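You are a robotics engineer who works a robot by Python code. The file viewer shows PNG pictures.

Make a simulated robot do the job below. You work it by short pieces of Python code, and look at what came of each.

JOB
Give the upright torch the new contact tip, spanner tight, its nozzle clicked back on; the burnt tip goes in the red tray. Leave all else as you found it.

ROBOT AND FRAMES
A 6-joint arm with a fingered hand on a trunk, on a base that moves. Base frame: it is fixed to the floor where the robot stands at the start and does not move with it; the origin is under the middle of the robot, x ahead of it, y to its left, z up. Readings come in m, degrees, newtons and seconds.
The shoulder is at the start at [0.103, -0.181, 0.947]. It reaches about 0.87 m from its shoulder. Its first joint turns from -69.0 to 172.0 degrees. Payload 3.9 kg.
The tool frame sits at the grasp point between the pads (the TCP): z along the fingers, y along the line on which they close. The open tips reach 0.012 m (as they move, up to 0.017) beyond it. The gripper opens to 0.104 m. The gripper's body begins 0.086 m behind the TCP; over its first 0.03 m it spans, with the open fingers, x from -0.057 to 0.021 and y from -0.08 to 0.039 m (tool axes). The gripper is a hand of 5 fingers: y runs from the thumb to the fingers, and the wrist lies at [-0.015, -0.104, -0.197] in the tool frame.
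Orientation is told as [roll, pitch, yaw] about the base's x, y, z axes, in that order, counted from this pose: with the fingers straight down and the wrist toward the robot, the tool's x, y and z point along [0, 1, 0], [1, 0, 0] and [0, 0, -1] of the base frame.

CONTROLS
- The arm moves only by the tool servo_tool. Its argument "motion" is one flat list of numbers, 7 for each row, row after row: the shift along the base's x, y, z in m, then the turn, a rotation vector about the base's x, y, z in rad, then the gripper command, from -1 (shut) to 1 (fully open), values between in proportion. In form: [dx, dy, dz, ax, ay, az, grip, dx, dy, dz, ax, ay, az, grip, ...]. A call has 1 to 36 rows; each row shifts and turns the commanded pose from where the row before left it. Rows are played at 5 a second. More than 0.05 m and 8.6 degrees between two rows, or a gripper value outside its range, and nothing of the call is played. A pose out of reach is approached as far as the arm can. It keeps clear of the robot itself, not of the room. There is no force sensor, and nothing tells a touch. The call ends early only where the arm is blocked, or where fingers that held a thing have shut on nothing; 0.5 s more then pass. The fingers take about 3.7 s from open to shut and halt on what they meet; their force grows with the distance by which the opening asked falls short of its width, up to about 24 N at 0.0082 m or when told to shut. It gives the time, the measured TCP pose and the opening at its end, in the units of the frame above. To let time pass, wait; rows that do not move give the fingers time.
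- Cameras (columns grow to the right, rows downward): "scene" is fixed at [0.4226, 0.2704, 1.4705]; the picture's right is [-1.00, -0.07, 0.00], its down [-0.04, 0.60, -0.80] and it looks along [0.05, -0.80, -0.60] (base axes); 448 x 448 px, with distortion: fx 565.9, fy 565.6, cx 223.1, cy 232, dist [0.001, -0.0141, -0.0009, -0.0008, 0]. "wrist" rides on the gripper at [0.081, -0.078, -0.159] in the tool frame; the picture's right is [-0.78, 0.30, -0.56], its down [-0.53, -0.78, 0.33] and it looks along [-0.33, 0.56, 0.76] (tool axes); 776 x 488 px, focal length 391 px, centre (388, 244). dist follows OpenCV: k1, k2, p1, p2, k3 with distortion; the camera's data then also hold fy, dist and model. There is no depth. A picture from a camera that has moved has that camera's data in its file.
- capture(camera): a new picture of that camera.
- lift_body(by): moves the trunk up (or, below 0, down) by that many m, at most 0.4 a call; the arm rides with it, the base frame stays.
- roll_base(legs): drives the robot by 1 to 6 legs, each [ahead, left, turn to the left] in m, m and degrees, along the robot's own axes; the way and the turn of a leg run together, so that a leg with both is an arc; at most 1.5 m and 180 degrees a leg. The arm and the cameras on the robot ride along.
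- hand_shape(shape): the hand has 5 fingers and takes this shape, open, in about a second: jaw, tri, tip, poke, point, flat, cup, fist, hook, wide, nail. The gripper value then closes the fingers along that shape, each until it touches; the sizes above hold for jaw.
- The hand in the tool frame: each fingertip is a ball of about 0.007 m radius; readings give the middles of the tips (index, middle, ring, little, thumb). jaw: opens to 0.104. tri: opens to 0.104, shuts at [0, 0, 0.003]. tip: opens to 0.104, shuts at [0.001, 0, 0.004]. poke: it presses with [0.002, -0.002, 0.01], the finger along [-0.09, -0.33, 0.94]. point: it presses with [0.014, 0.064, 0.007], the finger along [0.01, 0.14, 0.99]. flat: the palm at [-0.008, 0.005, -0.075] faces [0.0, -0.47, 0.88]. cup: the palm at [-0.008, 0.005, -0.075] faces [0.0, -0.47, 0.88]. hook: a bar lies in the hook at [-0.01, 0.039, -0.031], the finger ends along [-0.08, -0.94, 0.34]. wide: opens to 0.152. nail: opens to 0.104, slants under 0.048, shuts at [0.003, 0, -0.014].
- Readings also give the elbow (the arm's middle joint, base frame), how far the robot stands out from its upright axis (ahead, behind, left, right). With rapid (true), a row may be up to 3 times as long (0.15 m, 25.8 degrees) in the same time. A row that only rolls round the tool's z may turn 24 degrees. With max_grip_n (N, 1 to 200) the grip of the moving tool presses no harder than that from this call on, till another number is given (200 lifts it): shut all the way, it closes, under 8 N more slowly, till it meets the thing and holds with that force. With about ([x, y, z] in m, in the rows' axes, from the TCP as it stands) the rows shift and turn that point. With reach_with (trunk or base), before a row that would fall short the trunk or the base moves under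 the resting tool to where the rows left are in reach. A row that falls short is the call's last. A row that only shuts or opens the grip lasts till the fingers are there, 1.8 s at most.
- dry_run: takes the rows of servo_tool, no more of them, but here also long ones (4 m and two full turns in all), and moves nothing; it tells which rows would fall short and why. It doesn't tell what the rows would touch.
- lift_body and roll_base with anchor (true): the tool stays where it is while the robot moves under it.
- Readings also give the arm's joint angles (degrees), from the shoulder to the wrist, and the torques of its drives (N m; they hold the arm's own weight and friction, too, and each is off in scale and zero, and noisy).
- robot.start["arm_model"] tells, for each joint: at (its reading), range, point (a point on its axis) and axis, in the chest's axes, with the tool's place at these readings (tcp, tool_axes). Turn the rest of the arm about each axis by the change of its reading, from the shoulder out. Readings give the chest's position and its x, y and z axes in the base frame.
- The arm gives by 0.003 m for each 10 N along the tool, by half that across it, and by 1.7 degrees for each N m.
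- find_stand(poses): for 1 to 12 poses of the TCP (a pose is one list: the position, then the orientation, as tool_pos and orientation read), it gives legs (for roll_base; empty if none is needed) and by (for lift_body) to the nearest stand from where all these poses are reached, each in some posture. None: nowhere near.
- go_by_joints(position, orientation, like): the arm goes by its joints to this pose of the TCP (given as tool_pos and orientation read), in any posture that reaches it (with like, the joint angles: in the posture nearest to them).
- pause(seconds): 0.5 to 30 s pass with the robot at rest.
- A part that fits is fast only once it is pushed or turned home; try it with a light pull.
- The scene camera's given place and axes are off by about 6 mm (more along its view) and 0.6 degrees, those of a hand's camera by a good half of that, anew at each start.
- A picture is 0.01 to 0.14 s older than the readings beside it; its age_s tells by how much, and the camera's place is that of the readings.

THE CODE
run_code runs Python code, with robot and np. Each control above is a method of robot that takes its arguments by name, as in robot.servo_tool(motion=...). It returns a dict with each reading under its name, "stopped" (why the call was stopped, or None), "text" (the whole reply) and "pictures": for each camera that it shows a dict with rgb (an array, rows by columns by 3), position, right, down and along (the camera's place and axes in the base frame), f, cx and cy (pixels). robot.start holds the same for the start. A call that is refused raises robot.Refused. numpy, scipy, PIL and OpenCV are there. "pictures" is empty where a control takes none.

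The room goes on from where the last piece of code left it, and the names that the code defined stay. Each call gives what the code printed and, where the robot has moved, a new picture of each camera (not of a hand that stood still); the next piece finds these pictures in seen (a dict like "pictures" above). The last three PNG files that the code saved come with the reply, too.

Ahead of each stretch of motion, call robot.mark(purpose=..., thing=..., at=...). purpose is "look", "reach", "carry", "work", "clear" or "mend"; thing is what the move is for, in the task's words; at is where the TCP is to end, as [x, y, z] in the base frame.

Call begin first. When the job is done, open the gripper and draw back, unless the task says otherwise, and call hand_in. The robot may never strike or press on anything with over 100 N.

Request:
begin()

```text
The code runs in /workdir/runs/start0.
time: 0.0
tool_pos: [0.2574, -0.3604, 1.0605]
orientation: [0.1, 0.1, 0.0]
width: 0.1037
shape: jaw
fingertips: [[0.0063, 0.0578, 0.0028], [-0.0109, 0.0585, 0.0048], [-0.0279, 0.0584, 0.0], [-0.0428, 0.0572, -0.0196], [0.0001, -0.0588, 0.0018]]
joint angles: [91.2, 119.7, 0.0, 130.0, 132.5, -98.9, 34.3]
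joint torques: [-2.36, 4.24, -0.15, -4.45, -1.04, 0.67, -0.04]
elbow: [-0.0442, -0.4681, 1.0291]
trunk travel left (down, up): [-0.082, 0.375]
robot x, y, heading: [-0.0022, 0.0027, 0.2]
stands out: [0.333, 0.284, 0.284, 0.553]
chest position: [0.0657, -0.0036, 0.96]
chest axes: [[0.9338, 0.0013, -0.3577], [0.0, 1.0, 0.0036], [0.3577, -0.0033, 0.9338]]
at 0 s; pictures: scene, wrist
```

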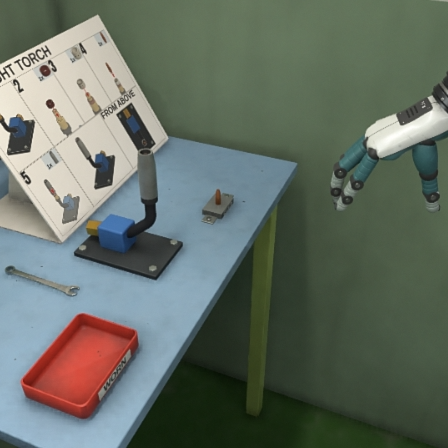

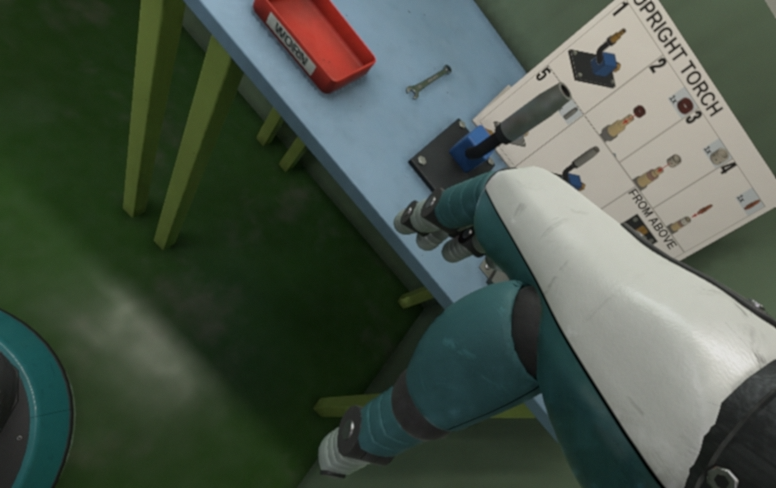

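```python
import numpy as np, cv2
from PIL import Image
s=robot.start
print(s.keys())
for k,v in s.items():
    if k not in('pictures','text'): print(k,v)
for c,p in s['pictures'].items():
    print(c,{k:v for k,v in p.items() if k!='rgb'})
def up(p,box,sc,name):
    im=Image.fromarray(p['rgb'] if isinstance(p,dict) else p).crop(box)
    im=im.resize((int(im.width*sc),int(im.height*sc)),Image.BICUBIC); im.save(name)
up(s['pictures']['scene'],(0,0,448,448),2.4,'a.png')
up(s['pictures']['wrist'],(460,0,776,280),4,'b.png')
up(s['pictures']['scene'],(0,0,260,300),4,'c.png')
```

```text
dict_keys(['stopped', 'text', 'time', 'tool_pos', 'orientation', 'width', 'shape', 'fingertips', 'joint angles', 'joint torques', 'elbow', 'trunk travel left (down, up)', 'robot x, y, heading', 'stands out', 'chest position', 'chest axes', 'pictures', 'arm_model'])
stopped None
time 0.0
tool_pos [0.2574, -0.3604, 1.0605]
orientation [0.1, 0.1, 0.0]
width 0.1037
shape jaw
fingertips [[0.0063, 0.0578, 0.0028], [-0.0109, 0.0585, 0.0048], [-0.0279, 0.0584, 0.0], [-0.0428, 0.0572, -0.0196], [0.0001, -0.0588, 0.0018]]
joint angles [91.2, 119.7, 0.0, 130.0, 132.5, -98.9, 34.3]
joint torques [-2.36, 4.24, -0.15, -4.45, -1.04, 0.67, -0.04]
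elbow [-0.0442, -0.4681, 1.0291]
trunk travel left (down, up) [-0.082, 0.375]
robot x, y, heading [-0.0022, 0.0027, 0.2]
stands out [0.333, 0.284, 0.284, 0.553]
chest position [0.0657, -0.0036, 0.96]
chest axes [[0.9338, 0.0013, -0.3577], [0.0, 1.0, 0.0036], [0.3577, -0.0033, 0.9338]]
arm_model {'at': [91.17, 119.67, 0.0, 130.0, 132.54, -98.92, 34.31], 'range': [[-66.0, 170.0], [-23.0, 147.0], [0.0, 0.0], [2.0, 144.0], [-164.0, 164.0], [-115.0, 115.0], [-172.0, 172.0]], 'point': [[0.0384, -0.1082, 0.0011], [0.0384, -0.1779, 0.0013], [-0.0109, -0.2641, 0.0005], [-0.1264, -0.4652, 0.0286], [-0.1089, -0.4306, 0.1224], [-0.0282, -0.3659, 0.311], [0.0184, -0.3662, 0.2819]], 'axis': [[-0.0013, -1.0, 0.0033], [0.0216, -0.0034, -0.9998], [0.0, 0.0, 0.0], [-0.8681, 0.496, -0.0204], [0.3023, 0.5608, 0.7708], [0.2967, -0.8238, 0.483], [0.848, -0.0052, -0.5299]], 'slides': [False, False, False, False, False, False, False], 'tcp': [0.14, -0.3522, 0.1642], 'tool_axes': [[0.0024, 1.0, -0.006], [0.9336, -0.0001, 0.3584], [0.3584, -0.0064, -0.9336]]}
scene {'position': array([0.4226, 0.2704, 1.4705]), 'right': array([-0.9978, -0.0656,  0.    ]), 'down': array([-0.0395,  0.6011, -0.7982]), 'along': array([ 0.0523, -0.7965, -0.6024]), 'f': 565.9, 'cx': 223.1, 'cy': 232.0, 'fy': 565.6, 'dist': array([ 0.001 , -0.0141, -0.0009, -0.0008,  0.    ]), 'model': 'radial', 'age_s': 0.104}
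wrist {'position': array([ 0.1801, -0.2777,  1.2187]), 'right': array([ 0.2959, -0.7764,  0.5564]), 'down': array([-0.7767, -0.5346, -0.3329]), 'along': array([ 0.5559, -0.3337, -0.7613]), 'f': 391.0, 'cx': 388.0, 'cy': 244.0, 'age_s': 0.096}
at 0 s; pictures: a.png, b.png, c.png
```

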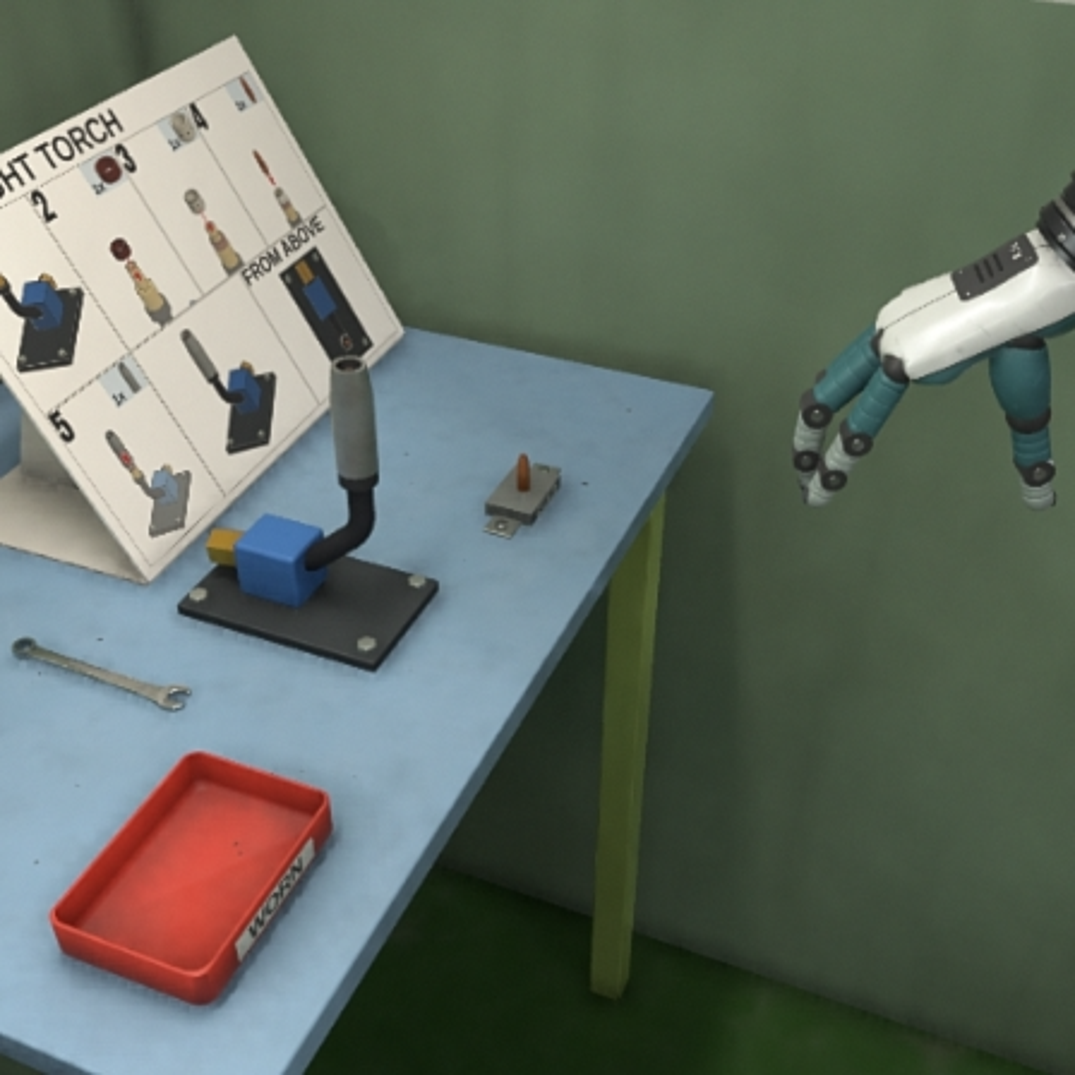

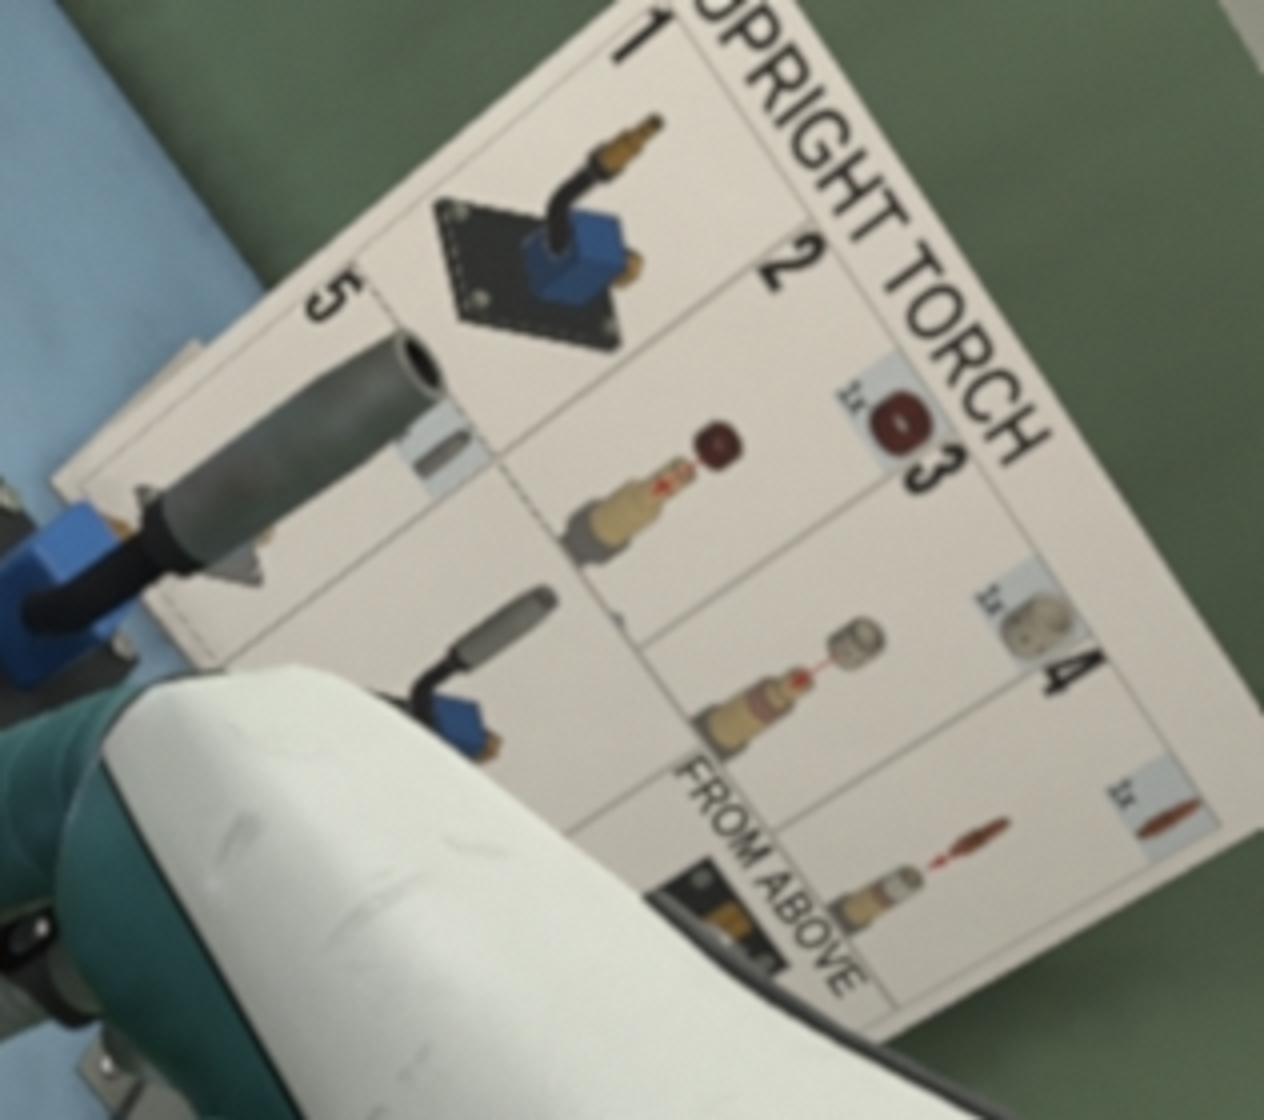

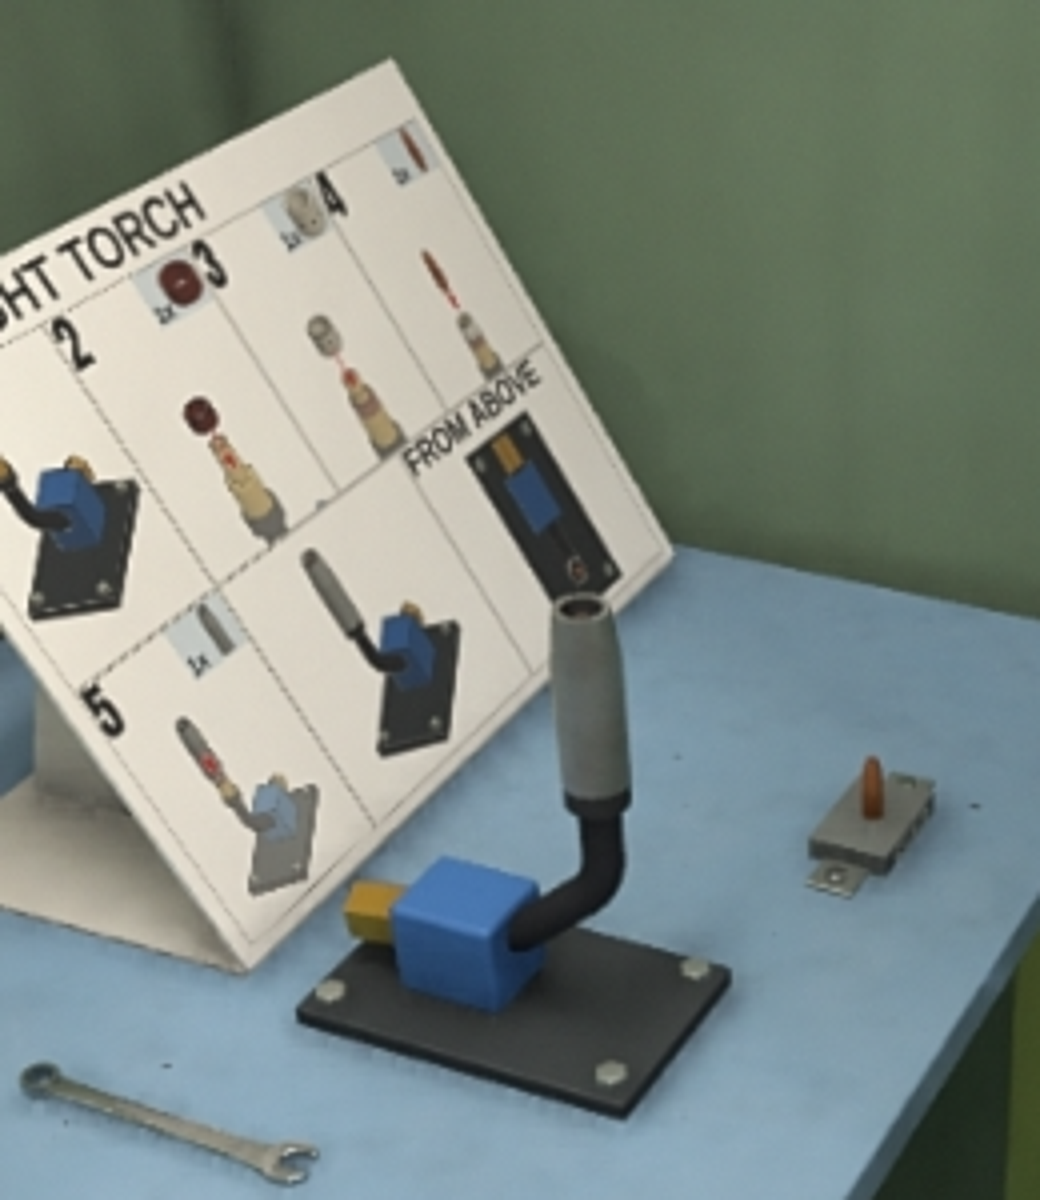

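```python
import time
from scipy.spatial.transform import Rotation as Rot
def ray(p,u,v):
    if 'dist' in p:
        K=np.array([[p['f'],0,p['cx']],[0,p.get('fy',p['f']),p['cy']],[0,0,1]])
        x,y=cv2.undistortPoints(np.array([[[u,v]]],float),K,np.array(p['dist']))[0,0]
    else: x,y=(u-p['cx'])/p['f'],(v-p['cy'])/p['f']
    d=x*np.array(p['right'])+y*np.array(p['down'])+np.array(p['along'])
    return np.array(p['position']),d/np.linalg.norm(d)
def proj(p,X):
    X=np.atleast_2d(X)-p['position']
    z=X@p['along'];x=X@p['right']/z;y=X@p['down']/z
    if 'dist' in p:
        k1,k2,p1,p2,k3=p['dist'];r2=x*x+y*y;f=1+k1*r2+k2*r2**2+k3*r2**3
        x,y=x*f+2*p1*x*y+p2*(r2+2*x*x),y*f+p1*(r2+2*y*y)+2*p2*x*y
    return np.squeeze(np.c_[p['f']*x+p['cx'],p.get('fy',p['f'])*y+p['cy']])
def tri(*obs):
    A=np.zeros((3,3));b=np.zeros(3);R=[]
    for p,u,v in obs:
        o,d=ray(p,u,v);M=np.eye(3)-np.outer(d,d);A+=M;b+=M@o;R.append((o,M))
    X=np.linalg.solve(A,b)
    return X.round(4),[round(np.linalg.norm(M@(X-o)),4) for o,M in R]
def onz(p,u,v,z):
    o,d=ray(p,u,v);return (o+d*(z-o[2])/d[2]).round(4)
S0=s['pictures']['scene'];W0=s['pictures']['wrist']
def avg(cam,n=8):
    ps=[robot.capture(camera=cam)['pictures'][cam] for i in range(n)]
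    p=dict(ps[-1]);p['rgb']=np.mean([q['rgb'].astype(float) for q in ps],0).round().astype(np.uint8);return p
from PIL import ImageDraw
def zoom(p,box,sc,name,pts=None,step=10,gain=1.0):
    a=np.clip(p['rgb'].astype(float)*gain,0,255).astype(np.uint8)
    im=Image.fromarray(a).crop(box)
    im=im.resize((int(im.width*sc),int(im.height*sc)),Image.LANCZOS);d=ImageDraw.Draw(im)
    for u in range(-(-box[0]//step)*step,box[2],step):
        x=(u-box[0]+.5)*sc;d.line([x,0,x,8],fill='yellow');d.text((x+2,8),str(u),fill='yellow')
    for v in range(-(-box[1]//step)*step,box[3],step):
        y=(v-box[1]+.5)*sc;d.line([0,y,8,y],fill='yellow');d.text((10,y-5),str(v),fill='yellow')
    if pts is not None:
        for u,v in np.atleast_2d(pts):
            x=(u-box[0]+.5)*sc;y=(v-box[1]+.5)*sc;d.ellipse([x-1.5,y-1.5,x+1.5,y+1.5],fill='magenta')
    im.save(name)
t=time.time();S0=avg('scene');W0=avg('wrist');print(time.time()-t)
zoom(S0,(0,135,250,305),5,'a.png')
zoom(W0,(380,50,600,290),5,'b.png')
```

```text
7.663460731506348
at 0 s; pictures: a.png, b.png
```

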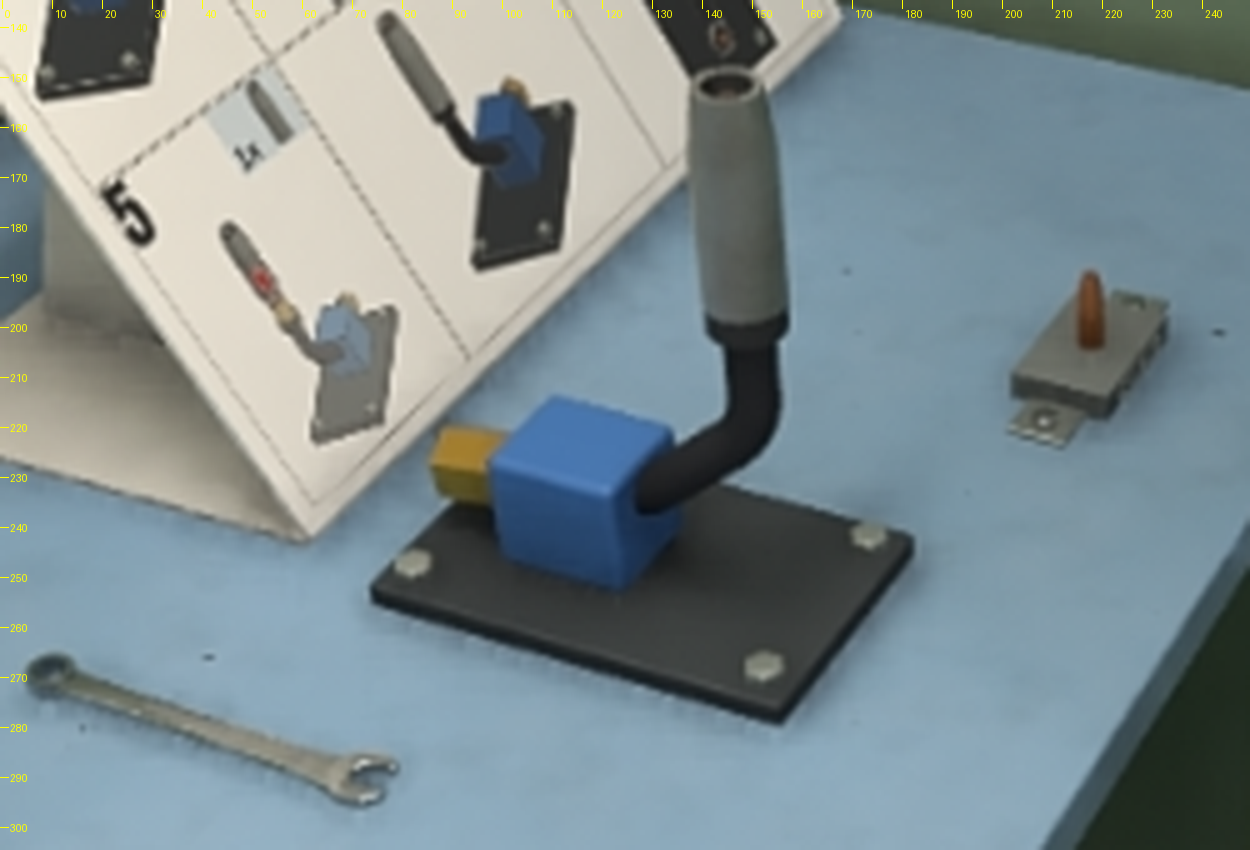

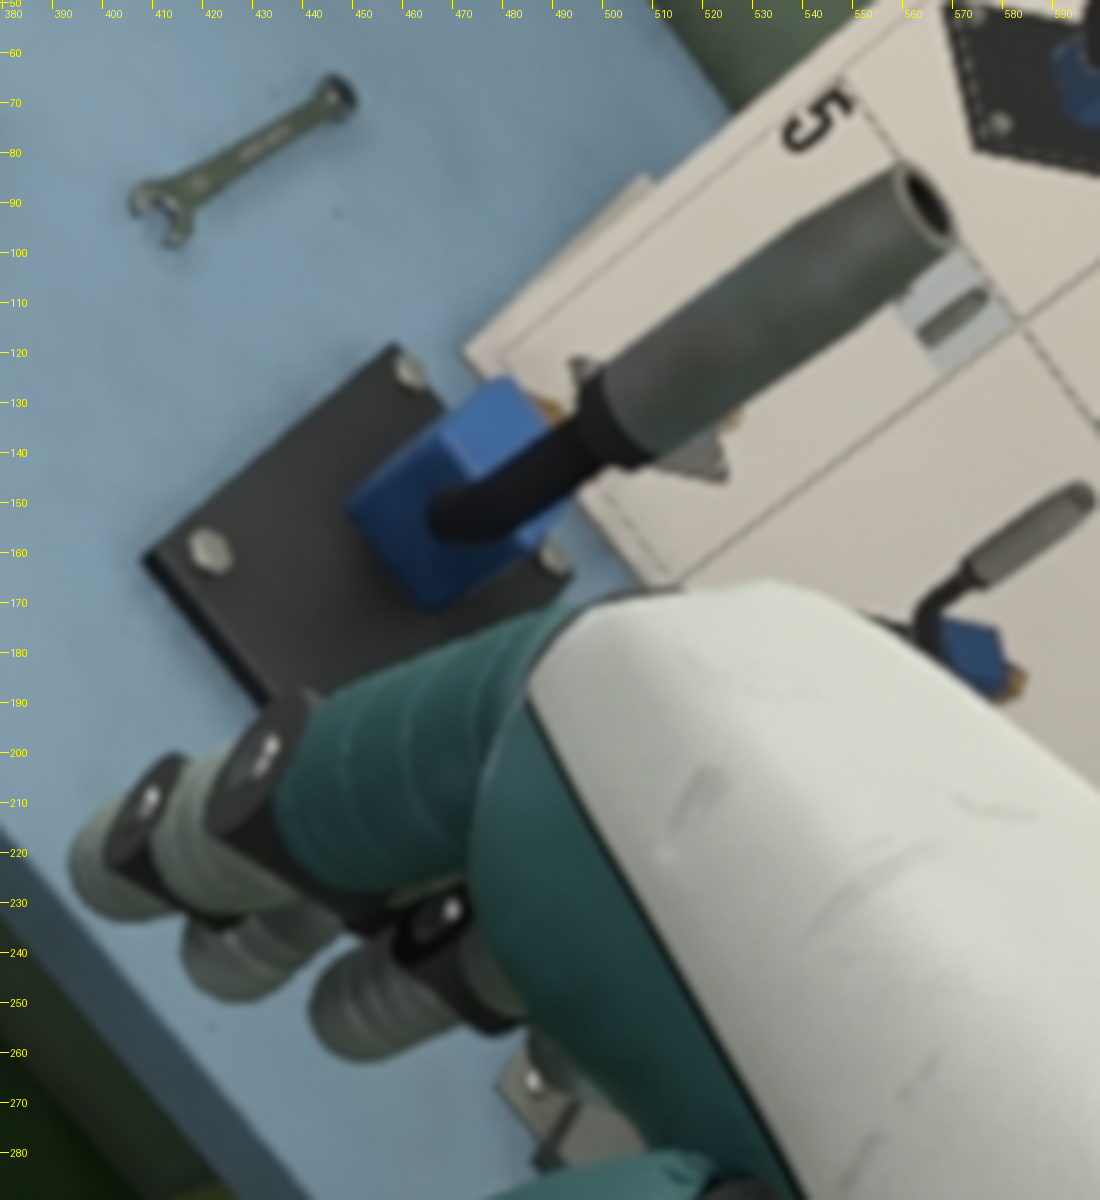

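```python
def z2(box,sc,x,y): return box[0]+x/sc-.5, box[1]+y/sc-.5
A=lambda x,y:(S0,)+z2((0,135),5,x,y)
B=lambda x,y:(W0,)+z2((380,50),5,x,y)
print('noz top',tri(A(728,84),B(925,205)))
print('bolt near-left',tri(A(764,663),B(212,548)))
print('bolt far-left',tri(A(413,561),B(412,371)))
print('plate corner',tri(A(781,711),B(152,553)))
print('plate corner2',tri(A(371,590),B(396,343)))
print('card',tri(A(308,541),B(463,352)))
print('ring',tri(A(51,675),B(337,95)))
print('jaw',tri(A(375,781),B(158,218)))
print('dot',tri(A(208,657),B(338,213)))
print('blue',tri(A(611,491),B(441,428)))
for z in (0.80,0.82,0.84):
    print(z,'tipblock',onz(*A(1091,343),z+0.012),'table corner',onz(S0,297,163,z),onz(S0,120,447,z),onz(W0,183,0,z),onz(W0,450,303,z))
```

```text
noz top (array([ 0.5885, -0.4711,  1.0596]), [np.float64(0.0035), np.float64(0.0035)])
bolt near-left (array([ 0.5869, -0.4306,  0.8668]), [np.float64(0.0041), np.float64(0.0041)])
bolt far-left (array([ 0.7153, -0.4751,  0.867 ]), [np.float64(0.0034), np.float64(0.0034)])
plate corner (array([ 0.58  , -0.4181,  0.8575]), [np.float64(0.0043), np.float64(0.0043)])
plate corner2 (array([ 0.7297, -0.4689,  0.86  ]), [np.float64(0.0047), np.float64(0.0047)])
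card (array([ 0.7609, -0.4982,  0.8556]), [np.float64(0.0037), np.float64(0.0037)])
ring (array([ 0.8237, -0.4191,  0.8573]), [np.float64(0.0034), np.float64(0.0034)])
jaw (array([ 0.7046, -0.3799,  0.8541]), [np.float64(0.0041), np.float64(0.0041)])
dot (array([ 0.7777, -0.4373,  0.8524]), [np.float64(0.0035), np.float64(0.0035)])
blue (array([ 0.6401, -0.4658,  0.9083]), [np.float64(0.0037), np.float64(0.0037)])
0.8 tipblock [ 0.4974 -0.6988  0.812 ] table corner [ 0.3254 -0.8957  0.8   ] [ 0.5847 -0.1409  0.8   ] [ 0.6187 -0.0761  0.8   ] [ 0.4612 -0.5888  0.8   ]
0.82 tipblock [ 0.4952 -0.6693  0.832 ] table corner [ 0.3283 -0.8609  0.82  ] [ 0.5798 -0.1286  0.82  ] [ 0.5978 -0.0857  0.82  ] [ 0.4478 -0.574   0.82  ]
0.84 tipblock [ 0.4929 -0.6399  0.852 ] table corner [ 0.3312 -0.8262  0.84  ] [ 0.575  -0.1163  0.84  ] [ 0.5768 -0.0954  0.84  ] [ 0.4344 -0.5591  0.84  ]
at 0 s; pictures: none, as the robot has not moved
```

```python
am=s['arm_model']
R0=np.array([[0,1,0],[1,0,0],[0,0,-1.]]).T
def ori2R(o): return Rot.from_euler('xyz',o,degrees=True).as_matrix()@R0
def R2ori(R): return Rot.from_matrix(R@R0.T).as_euler('xyz',degrees=True)
AT=np.array(am['at']);PT=np.array(am['point']);AX=np.array(am['axis']);RG=np.array(am['range'])
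def fk(q,cp,cR,full=False):
    R=np.eye(3);t=np.zeros(3);pts=[];axs=[]
    for i in range(7):
        pts.append(cp+cR@(R@PT[i]+t));axs.append(cR@R@AX[i])
        if i==2: continue
        Ri=cv2.Rodrigues(AX[i]/np.linalg.norm(AX[i])*np.radians(q[i]-AT[i]))[0]
        t=t+R@(PT[i]-Ri@PT[i]);R=R@Ri
    P=cp+cR@(R@np.array(am['tcp'])+t);Rt=cR@R@np.array(am['tool_axes']).T
    return (P,Rt,np.array(pts),np.array(axs)) if full else (P,Rt)
def ik(P,R,q0,cp,cR,it=60):
    q=np.array(q0,float)
    for k in range(it):
        p,r,pts,axs=fk(q,cp,cR,True)
        e=np.r_[P-p,0.2*Rot.from_matrix(R@r.T).as_rotvec()]
        if np.linalg.norm(e)<2e-4: break
        J=np.r_[np.cross(axs,p-pts).T,0.2*axs.T]
        dq=np.degrees(J.T@np.linalg.solve(J@J.T+1e-4*np.eye(6),e))
        q+=dq*min(1,20/np.abs(dq).max())
    ok=np.linalg.norm(e)<1e-3 and np.all(q>=RG[:,0]-1e-6) and np.all(q<=RG[:,1]+1e-6)
    return q,ok
cp=np.array(s['chest position']);cR=np.array(s['chest axes']).T
print(fk(s['joint angles'],cp,cR))
print('card far bottom',onz(S0,168,137,0.855),'top far',tri((S0,98,15),(W0,790,198)))
print('new tip',onz(*A(1091,343),0.865),'tray',onz(S0,80,365,0.86),[onz(S0,*z2((0,0),2.4,x,y),0.88) for x,y in[(195,752),(330,795),(205,980),(52,918)]])
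poses=[[0.5885,-0.471,1.045,0,0,y] for y in (-90,-45,0,45,90,135)]+[[0.78,-0.405,0.86,0,0,71],[0.49,-0.62,0.88,0,0,0],[0.63,-0.22,0.90,0,0,0],[0.5885,-0.471,1.14,0,0,0]]
print(robot.find_stand(poses=poses))
poses[6]=[0.78,-0.405,0.86,0,0,-109]
print(robot.find_stand(poses=poses))
```

```text
(array([ 0.25512581, -0.35630309,  1.06219188]), array([[ 7.61336492e-04,  9.99993481e-01,  1.92426108e-03],
       [ 1.00002103e+00, -7.31000303e-04, -3.36857311e-03],
       [-3.37526916e-03,  1.92613890e-03, -1.00001524e+00]]))
card far bottom [ 0.6276 -0.9004  0.855 ] top far (array([ 0.7622, -0.9293,  1.1233]), [np.float64(0.0041), np.float64(0.0041)])
new tip [ 0.4914 -0.6208  0.865 ] tray [ 0.6507 -0.2229  0.86  ] [array([ 0.6678, -0.3016,  0.88  ]), array([ 0.5796, -0.2721,  0.88  ]), array([ 0.6195, -0.1415,  0.88  ]), array([ 0.7111, -0.1745,  0.88  ])]
{'stopped': None, 'text': 'legs: None\nby: None', 'legs': None, 'by': None, 'pictures': {}}
{'stopped': None, 'text': 'legs: None\nby: None', 'legs': None, 'by': None, 'pictures': {}}
at 0 s; pictures: scene, wrist
```

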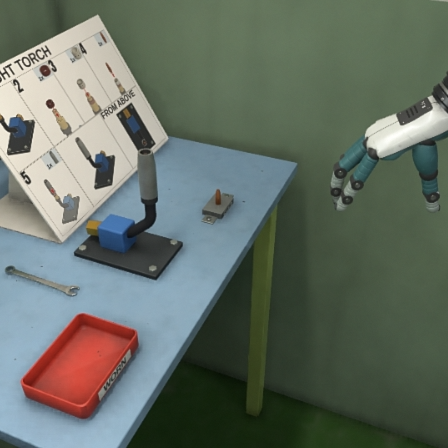

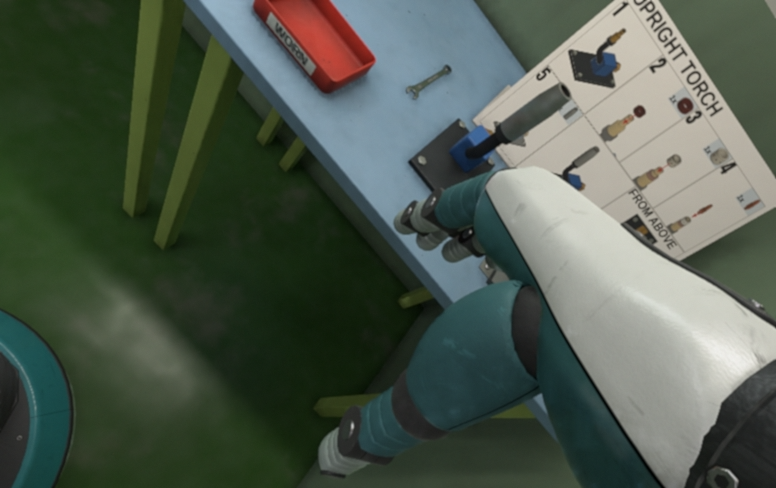

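```python
def chest(bx,by,hd,dz,pitch=21):
    Rz=Rot.from_euler('z',hd,degrees=True).as_matrix()
    return np.array([bx,by,0])+Rz@np.array([0.068,-0.006,0.96+dz]),Rz@Rot.from_euler('y',pitch,degrees=True).as_matrix()
def yawrange(P,cp,cR,y0=0):
    q=np.array(s['joint angles']);p0,r0=fk(q,cp,cR)
    for a in np.linspace(0,1,8):
        q,ok=ik(p0+(np.array(P)-p0)*a,ori2R([0,0,y0*a]),q,cp,cR)
    if not ok: return None,q.round()
    out=[];qs=[]
    for sg in(-1,1):
        qq=q.copy();y=y0
        while abs(y)<250:
            q2,ok=ik(np.array(P),ori2R([0,0,y+sg*10]),qq,cp,cR,20)
            if not ok:break
            y+=sg*10;qq=q2
        out.append(y);qs.append(qq.round().tolist())
    return out,qs
for st in [(0,0,0,0),(0,0,0,0.2),(0.15,-0.05,0,0),(0.15,-0.05,0,0.2),(0.15,-0.05,0,0.35),(0.15,-0.2,0,0.2),(0.12,-0.25,0,0.35),(0.12,-0.25,0,0.35,0),(0.15,-0.15,-19,0.35),(0.15,-0.15,-19,0.35,0),(0.12,-0.25,-19,0.25)]:
    c=chest(*st);print(st)
    print('  tip',yawrange([0.5885,-0.471,1.045],*c))
    print('  span',yawrange([0.775,-0.403,0.86],*c)[0],'new',yawrange([0.49,-0.62,0.88],*c)[0],'tray',yawrange([0.64,-0.22,0.89],*c)[0])
for ps in ([[0.775,-0.403,0.86,0,0,71]],[[0.775,-0.403,0.86,0,0,-109]],[[0.5885,-0.471,1.045,0,0,y] for y in (-45,0,45,90)],[[0.5885,-0.471,1.045,0,0,y] for y in (-45,0,45,90)]+[[0.775,-0.403,0.86,0,0,71]]):
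    print(robot.find_stand(poses=ps)['text'])
```

```text
(0, 0, 0, 0)
  tip (None, array([  7., 148.,   0.,  72., 156., -56., -12.]))
  span [-60, 10] new None tray None
(0, 0, 0, 0.2)
  tip ([-70, 20], [[-6.0, 146.0, 0.0, 105.0, 93.0, -55.0, 110.0], [-1.0, 132.0, 0.0, 86.0, 156.0, -38.0, -37.0]])
  span None new None tray None
(0.15, -0.05, 0, 0)
  tip ([-50, 50], [[40.0, 144.0, 0.0, 120.0, 111.0, -71.0, 75.0], [32.0, 134.0, 0.0, 86.0, 163.0, -80.0, -52.0]])
  span None new None tray None
(0.15, -0.05, 0, 0.2)
  tip (None, array([ 42.,  91.,   0., 132.,  86., -85.,  40.]))
  span [-100, 80] new None tray None
(0.15, -0.05, 0, 0.35)
  tip (None, array([ 11.,  84.,   0., 135.,  65., -67.,  42.]))
  span None new None tray [-10, 90]
(0.15, -0.2, 0, 0.2)
  tip (None, array([ 40.,  89.,   0., 153.,  73., -82.,  64.]))
  span None new None tray None
(0.12, -0.25, 0, 0.35)
  tip (None, array([  35.,   -5.,    0.,  141.,   -5., -118.,   -4.]))
  span None new None tray None
(0.12, -0.25, 0, 0.35, 0)
  tip (None, array([-40., 127.,   0., 145.,  14., -48., 118.]))
  span None new None tray None
(0.15, -0.15, -19, 0.35)
  tip (None, array([-20., 150.,   0., 129.,  -9., -21., 145.]))
  span None new [-120, 80] tray None
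(0.15, -0.15, -19, 0.35, 0)
  tip (None, array([-43., 151.,   0., 128., -12., -23., 147.]))
  span None new [-130, 90] tray None
(0.12, -0.25, -19, 0.25)
  tip (None, array([  63.,  -22.,    0.,  146.,   60., -177.,   49.]))
  span None new [-40, 100] tray None
legs: [[0.225, -0.075, 0.0]]
by: 0.0
legs: [[0.15, -0.075, 0.0], [0.0, 0.0, 15.0]]
by: 0.0
legs: [[0.225, -0.075, 0.0]]
by: 0.0
legs: [[0.225, -0.075, 0.0]]
by: 0.0
at 0 s; pictures: scene, wrist
```

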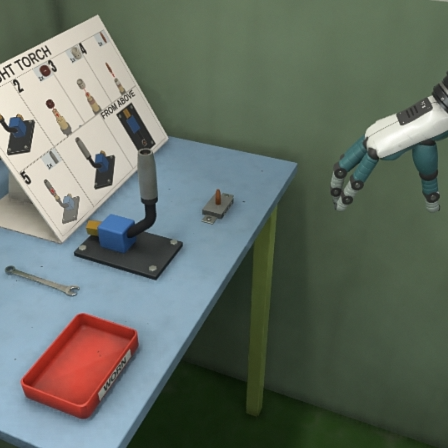

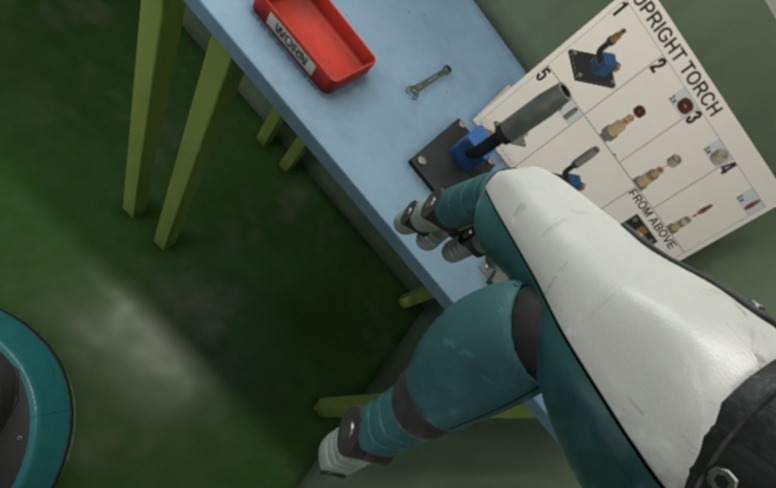

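```python
AXn=np.array([a/np.linalg.norm(a) if np.linalg.norm(a)>0 else a for a in AX])
def rod(a,t): return cv2.Rodrigues(a*t)[0]
def crs(a,b): return np.array([a[1]*b[2]-a[2]*b[1],a[2]*b[0]-a[0]*b[2],a[0]*b[1]-a[1]*b[0]])
def sp1(k,p,q):
    p=p-k*(k@p);q=q-k*(k@q);return np.arctan2(k@crs(p,q),p@q)
def sp4(k,p,h,d):
    a=h@(p-k*(k@p));b=h@crs(k,p);c=d-(h@k)*(k@p);r=np.hypot(a,b)
    if abs(c)>r: return []
    f=np.arctan2(b,a);g=np.arccos(c/r);return [f+g,f-g]
wrap=lambda a:(np.asarray(a)+180)%360-180
TA=np.array(am['tool_axes']).T; u_,_,v_=np.linalg.svd(TA);TA=u_@v_
WT=TA.T@(PT[5]-np.array(am['tcp']))
def ikall(P,R,cp,cR):
    W=cR.T@(P+R@WT-cp)-PT[1];out={}
    e=PT[3]-PT[1];f=PT[5]-PT[3]
    for t4 in sp4(AXn[3],f,e,(W@W-e@e-f@f)/2):
        q4=wrap(AT[3]+np.degrees(t4))
        if not 15<=q4<=144: continue
        R4=rod(AXn[3],t4);w=e+R4@f
        for i2,t2 in enumerate(sp4(AXn[1],w,AXn[0],AXn[0]@W)):
            R2=rod(AXn[1],t2);t1=sp1(AXn[0],R2@w,W);Ra=rod(AXn[0],t1)@R2@R4
            Rw=Ra.T@cR.T@R@TA.T
            for i6,t6 in enumerate(sp4(AXn[5],AXn[6],AXn[4],AXn[4]@Rw@AXn[6])):
                R6=rod(AXn[5],t6);t5=sp1(AXn[4],R6@AXn[6],Rw@AXn[6])
                t7=sp1(AXn[6],AXn[5],(rod(AXn[4],t5)@R6).T@Rw@AXn[5])
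                q=wrap(AT+np.degrees([t1,t2,0,t4,t5,t6,t7]))
                if np.all(q>=RG[:,0]-1e-6) and np.all(q<=RG[:,1]+1e-6): out[(i2,i6)]=q
    return out
print(WT,ikall(np.array(s['tool_pos']),R0,cp,cR))
YS=np.arange(-180,181,10);RS=[ori2R([0,0,y]) for y in YS]
def ranges(P,c):
    sol=[ikall(np.array(P),R,*c) for R in RS];out={}
    for b in [(0,0),(0,1),(1,0),(1,1)]:
        runs=[];cur=None
        for i,y in enumerate(YS):
            if b in sol[i]:
                if cur and np.abs(sol[i][b]-sol[i-1][b]).max()<60: cur[1]=int(y)
                else: cur=[int(y),int(y)];runs.append(cur)
            else: cur=None
        if runs: out[b]=runs
    return out
for st in [(0,0,0,0),(0.225,-0.075,0,0),(0.15,-0.05,0,0.2),(0.15,-0.05,0,0.35),(0.15,-0.2,0,0.2),(0.12,-0.25,0,0.35),(0.12,-0.25,0,0.35,0),(0.15,-0.15,-19,0.35),(0.15,-0.15,-19,0.35,0),(0.12,-0.25,-19,0.25),(0.12,-0.05,0,0.1)]:
    c=chest(*st);print(st)
    for n,P in dict(tip=[0.5885,-0.471,1.045],high=[0.5885,-0.471,1.135],span=[0.775,-0.403,0.86],new=[0.49,-0.62,0.88],tray=[0.64,-0.24,0.89]).items(): print('   ',n,ranges(P,c))
```

```text
[-0.01497859 -0.10441393 -0.19723728] {(0, 0): array([  92.69627118,  116.15000372,    0.        ,  129.66033362,
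        -48.8970971 ,  102.02809078, -144.13593212]), (0, 1): array([  92.69627118,  116.15000372,    0.        ,  129.66033362,
        131.0963447 , -102.0324846 ,   35.86289934])}
(0, 0, 0, 0)
    tip {(0, 0): [[0, 50]], (0, 1): [[-10, 10]]}
    high {}
    span {(1, 0): [[-70, -60], [0, 10]], (1, 1): [[-70, 10]]}
    new {(0, 0): [[-170, -60], [10, 50]], (0, 1): [[-170, -60], [10, 30]], (1, 0): [[-60, -60], [10, 30]], (1, 1): [[-60, -60], [10, 30]]}
    tray {}
(0.225, -0.075, 0, 0)
    tip {(0, 0): [[-40, 20], [40, 130]], (0, 1): [[-40, 70]], (1, 0): [[20, 30]], (1, 1): [[20, 30]]}
    high {(0, 0): [[-10, 0], [20, 100]], (0, 1): [[-10, 40]]}
    span {(0, 0): [[0, 10], [30, 80]], (0, 1): [[0, 40]], (1, 0): [[0, 20], [50, 50]], (1, 1): [[0, 50]]}
    new {}
    tray {(1, 0): [[60, 70]], (1, 1): [[60, 80]]}
(0.15, -0.05, 0, 0.2)
    tip {(0, 0): [[-80, -60], [80, 160]], (0, 1): [[-80, -60], [80, 110], [130, 160]], (1, 0): [[-60, -60], [80, 90]], (1, 1): [[-60, -60], [80, 90]]}
    high {(0, 0): [[-70, -40], [60, 150]], (0, 1): [[-70, -40], [60, 80], [150, 150]], (1, 0): [[-40, -40], [60, 70]], (1, 1): [[-40, -40], [60, 70]]}
    span {(1, 0): [[-30, 0], [20, 70]], (1, 1): [[-60, 70]]}
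    new {(0, 0): [[-180, -170], [130, 180]], (0, 1): [[130, 170]]}
    tray {(1, 0): [[20, 30], [60, 80]], (1, 1): [[20, 80]]}
(0.15, -0.05, 0, 0.35)
    tip {(0, 0): [[-90, -70], [90, 170]], (0, 1): [[-90, -70], [90, 170]], (1, 0): [[-70, -70], [90, 100]], (1, 1): [[-70, -70], [90, 100]]}
    high {(0, 0): [[-90, -70], [90, 170]], (0, 1): [[-90, -70], [90, 170]], (1, 0): [[90, 100]], (1, 1): [[90, 100]]}
    span {(1, 0): [[-140, -70], [-20, -10], [10, 80]], (1, 1): [[-140, 80]]}
    new {(0, 0): [[-180, -110], [70, 180]], (0, 1): [[-130, -110]], (1, 0): [[-130, -110], [70, 110]], (1, 1): [[-130, -110], [70, 110]]}
    tray {(1, 0): [[-90, -40], [10, 10], [40, 100]], (1, 1): [[-90, 100]]}
(0.15, -0.2, 0, 0.2)
    tip {(0, 0): [[60, 100]], (0, 1): [[60, 70]], (1, 0): [[60, 90]], (1, 1): [[60, 90]]}
    high {(0, 0): [[10, 20], [40, 90]], (0, 1): [[10, 60]], (1, 0): [[10, 40]], (1, 1): [[10, 70]]}
    span {(1, 0): [[-70, -40], [30, 80]], (1, 1): [[-70, 80]]}
    new {(0, 0): [[-180, -120], [150, 180]], (0, 1): [[-180, -150], [150, 180]], (1, 0): [[150, 150]], (1, 1): [[150, 150]]}
    tray {}
(0.12, -0.25, 0, 0.35)
    tip {(0, 0): [[40, 60]], (0, 1): [[40, 50], [60, 60]], (1, 0): [[30, 40], [60, 90]], (1, 1): [[30, 90]]}
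    high {(0, 0): [[40, 40], [50, 60]], (0, 1): [[40, 40]], (1, 0): [[40, 40], [70, 90]], (1, 1): [[40, 90]]}
    span {(1, 0): [[-110, -30], [20, 100]], (1, 1): [[-110, 100]]}
    new {(0, 0): [[-50, -50], [80, 150]], (0, 1): [[-40, -30], [80, 80], [150, 150]], (1, 0): [[-50, -40], [80, 130]], (1, 1): [[-70, -30], [80, 130]]}
    tray {(1, 0): [[60, 90]], (1, 1): [[30, 90]]}
(0.12, -0.25, 0, 0.35, 0)
    tip {(0, 0): [[50, 60]], (0, 1): [[50, 50], [60, 60]], (1, 0): [[30, 40], [60, 90]], (1, 1): [[30, 90]]}
    high {(0, 0): [[40, 40], [50, 60]], (0, 1): [[40, 40]], (1, 0): [[40, 40], [70, 90]], (1, 1): [[40, 90]]}
    span {(1, 0): [[-110, -30], [20, 100]], (1, 1): [[-110, 100]]}
    new {(0, 0): [[80, 100]], (0, 1): [[-30, -30]], (1, 0): [[80, 130]], (1, 1): [[-80, -30], [80, 130]]}
    tray {(1, 0): [[60, 90]], (1, 1): [[30, 90]]}
(0.15, -0.15, -19, 0.35)
    tip {(1, 0): [[-90, -70], [0, 0], [30, 50]], (1, 1): [[-90, -70], [0, 50]]}
    high {}
    span {(1, 0): [[-100, -30], [20, 70]], (1, 1): [[-100, 70]]}
    new {(0, 0): [[-10, 70]], (0, 1): [[-30, 20], [40, 70]], (1, 0): [[-40, 0], [20, 80]], (1, 1): [[-90, 80]]}
    tray {(1, 0): [[70, 70]], (1, 1): [[60, 70]]}
(0.15, -0.15, -19, 0.35, 0)
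    tip {(1, 0): [[-90, -60], [0, 0], [30, 60]], (1, 1): [[-90, -60], [0, 60]]}
    high {(1, 1): [[30, 30]]}
    span {(1, 0): [[-100, -30], [20, 70]], (1, 1): [[-100, 70]]}
    new {(0, 0): [[-10, 20]], (0, 1): [[-10, 20]], (1, 0): [[-100, -100], [-40, 0], [20, 90]], (1, 1): [[-100, 90]]}
    tray {(1, 0): [[70, 70]], (1, 1): [[60, 70]]}
(0.12, -0.25, -19, 0.25)
    tip {}
    high {}
    span {(1, 0): [[40, 80]], (1, 1): [[10, 80]]}
    new {(1, 0): [[0, 10], [30, 80]], (1, 1): [[0, 80]]}
    tray {}
(0.12, -0.05, 0, 0.1)
    tip {(0, 0): [[-60, -20], [30, 130]], (0, 1): [[-60, -20], [30, 70]], (1, 0): [[-20, -20], [40, 50]], (1, 1): [[-20, -20], [30, 50]]}
    high {(0, 0): [[-30, 0], [20, 110]], (0, 1): [[-30, 50]]}
    span {(1, 0): [[-20, 0], [20, 60]], (1, 1): [[-30, 60]]}
    new {(0, 0): [[-180, -150], [110, 180]], (0, 1): [[-160, -150], [110, 160]]}
    tray {(1, 0): [[30, 40], [60, 60]], (1, 1): [[30, 60]]}
at 0 s; pictures: none, as the robot has not moved
```

```python
print('wall',onz(S0,185,362,0),onz(S0,440,445,0),'leg',onz(S0,254,414,0))
print('edge',onz(S0,297,163,.853),onz(S0,120,447,.853))
print('legs wrist',onz(W0,135,213,0),onz(W0,165,247,0),onz(W0,318,408,0))
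def segd(a,b,c,d,n=12):
    A_=a+np.linspace(0,1,n*2)[:,None]*(b-a);B_=c+np.linspace(0,1,n)[:,None]*(d-c)
    return np.linalg.norm(A_[:,None]-B_[None],axis=2).min()
T0=np.array([0.5885,-0.471,0.86]);T1=np.array([0.5885,-0.471,1.06])
def clear(q,c):
    p,r,pts,axs=fk(q,*c,True);return min(segd(pts[3],pts[5],T0,T1),segd(pts[1],pts[3],T0,T1))
def longest(r,b):
    return max(r.get(b,[[0,-1]]),key=lambda a:a[1]-a[0])
res=[];t=time.time();rng=np.random.default_rng(0)
while time.time()-t<50:
    st=(rng.uniform(-0.1,0.3),rng.uniform(-0.7,0.1),rng.uniform(-40,70),rng.choice([0.1,0.2,0.3,0.36]))
    if 0.945*st[0]-0.327*st[1]>0.25: continue
    c=chest(*st,10)
    so=ikall(np.array([0.77,-0.402,0.85]),ori2R([0,0,71]),*c);so2=ikall(np.array([0.76,-0.402,1.08]),ori2R([0,0,71]),*c)
    bs=[b for b in so if b in so2 and b!=(1,0) and clear(so[b],c)>0.085 and so[b][3]>28]
    if not bs: continue
    r=ranges([0.5885,-0.471,1.045],c)
    for b in bs:
        L=longest(r,b)
        if L[1]-L[0]<140: continue
        o=[longest(ranges(P,c),b) for P in([0.5885,-0.471,1.135],[0.49,-0.62,0.88],[0.64,-0.24,0.89])]
        res.append((L[1]-L[0],np.round(st,2).tolist(),b,L,o,round(clear(so[b],c),3),so[b].round().tolist()))
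res.sort(key=lambda a:-a[0])
for b in [(1,1),(0,1),(0,0)]:
    for r in [r for r in res if r[2]==b][:14]: print(r)
```

```text
wall [ 0.6291 -0.9529  0.    ] [-0.1405 -0.6971  0.    ] leg [ 0.3969 -0.7672  0.    ]
edge [ 0.3331 -0.8036  0.853 ] [ 0.5719 -0.1084  0.853 ]
legs wrist [ 0.6543 -0.0428  0.    ] [ 0.6098 -0.1593  0.    ] [ 0.3959 -0.788   0.    ]
(160, [-0.01, -0.65, 63.52, 0.2], (0, 0), [-180, -20], [[-180, -120], [0, -1], [80, 100]], np.float64(0.09), [-43.0, 122.0, 0.0, 75.0, 8.0, 19.0, 109.0])
(160, [-0.01, -0.64, 63.1, 0.2], (0, 0), [-180, -20], [[-180, -110], [0, -1], [70, 110]], np.float64(0.09), [-43.0, 122.0, 0.0, 74.0, 8.0, 20.0, 108.0])
(160, [-0.0, -0.65, 63.95, 0.2], (0, 0), [-180, -20], [[-180, -120], [0, -1], [80, 100]], np.float64(0.089), [-41.0, 121.0, 0.0, 77.0, 1.0, 18.0, 115.0])
(150, [-0.03, -0.55, 54.55, 0.2], (0, 0), [-180, -30], [[-180, -120], [0, -1], [0, -1]], np.float64(0.089), [-50.0, 128.0, 0.0, 69.0, 24.0, 28.0, 92.0])
(150, [-0.04, -0.53, 52.86, 0.2], (0, 0), [-180, -30], [[120, 180], [0, -1], [0, -1]], np.float64(0.088), [-52.0, 129.0, 0.0, 68.0, 26.0, 29.0, 90.0])
(150, [-0.03, -0.61, 61.9, 0.2], (0, 0), [-180, -30], [[-180, -10], [0, -1], [70, 120]], np.float64(0.087), [-47.0, 123.0, 0.0, 69.0, 15.0, 25.0, 102.0])
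(150, [-0.03, -0.59, 58.27, 0.2], (0, 0), [-180, -30], [[-180, -120], [0, -1], [80, 90]], np.float64(0.086), [-51.0, 127.0, 0.0, 67.0, 23.0, 27.0, 95.0])
(150, [0.02, -0.61, 60.5, 0.3], (0, 0), [-180, -30], [[-180, -90], [0, -1], [0, -1]], np.float64(0.126), [-63.0, 129.0, 0.0, 75.0, 68.0, 21.0, 54.0])
(150, [-0.03, -0.55, 54.62, 0.2], (0, 0), [-180, -30], [[-180, -120], [0, -1], [80, 90]], np.float64(0.09), [-50.0, 127.0, 0.0, 69.0, 23.0, 27.0, 92.0])
(150, [-0.01, -0.58, 56.98, 0.2], (0, 0), [-180, -30], [[-180, -130], [0, -1], [0, -1]], np.float64(0.096), [-43.0, 124.0, 0.0, 77.0, 12.0, 21.0, 102.0])
(140, [-0.01, -0.45, 45.75, 0.2], (0, 0), [-180, -40], [[-180, -130], [0, -1], [0, -1]], np.float64(0.102), [-46.0, 128.0, 0.0, 77.0, 21.0, 27.0, 88.0])
(140, [0.02, -0.46, 46.64, 0.2], (0, 0), [-180, -40], [[-180, -130], [0, -1], [0, -1]], np.float64(0.107), [-37.0, 123.0, 0.0, 87.0, 3.0, 20.0, 101.0])
(140, [-0.02, -0.61, 62.83, 0.2], (0, 0), [-180, -40], [[-180, -20], [0, -1], [80, 130]], np.float64(0.088), [-41.0, 118.0, 0.0, 73.0, 1.0, 23.0, 111.0])
(140, [0.01, -0.51, 51.04, 0.3], (0, 0), [-180, -40], [[-180, -40], [0, -1], [0, -1]], np.float64(0.128), [-63.0, 131.0, 0.0, 76.0, 64.0, 24.0, 52.0])
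at 0 s; pictures: none, as the robot has not moved
```

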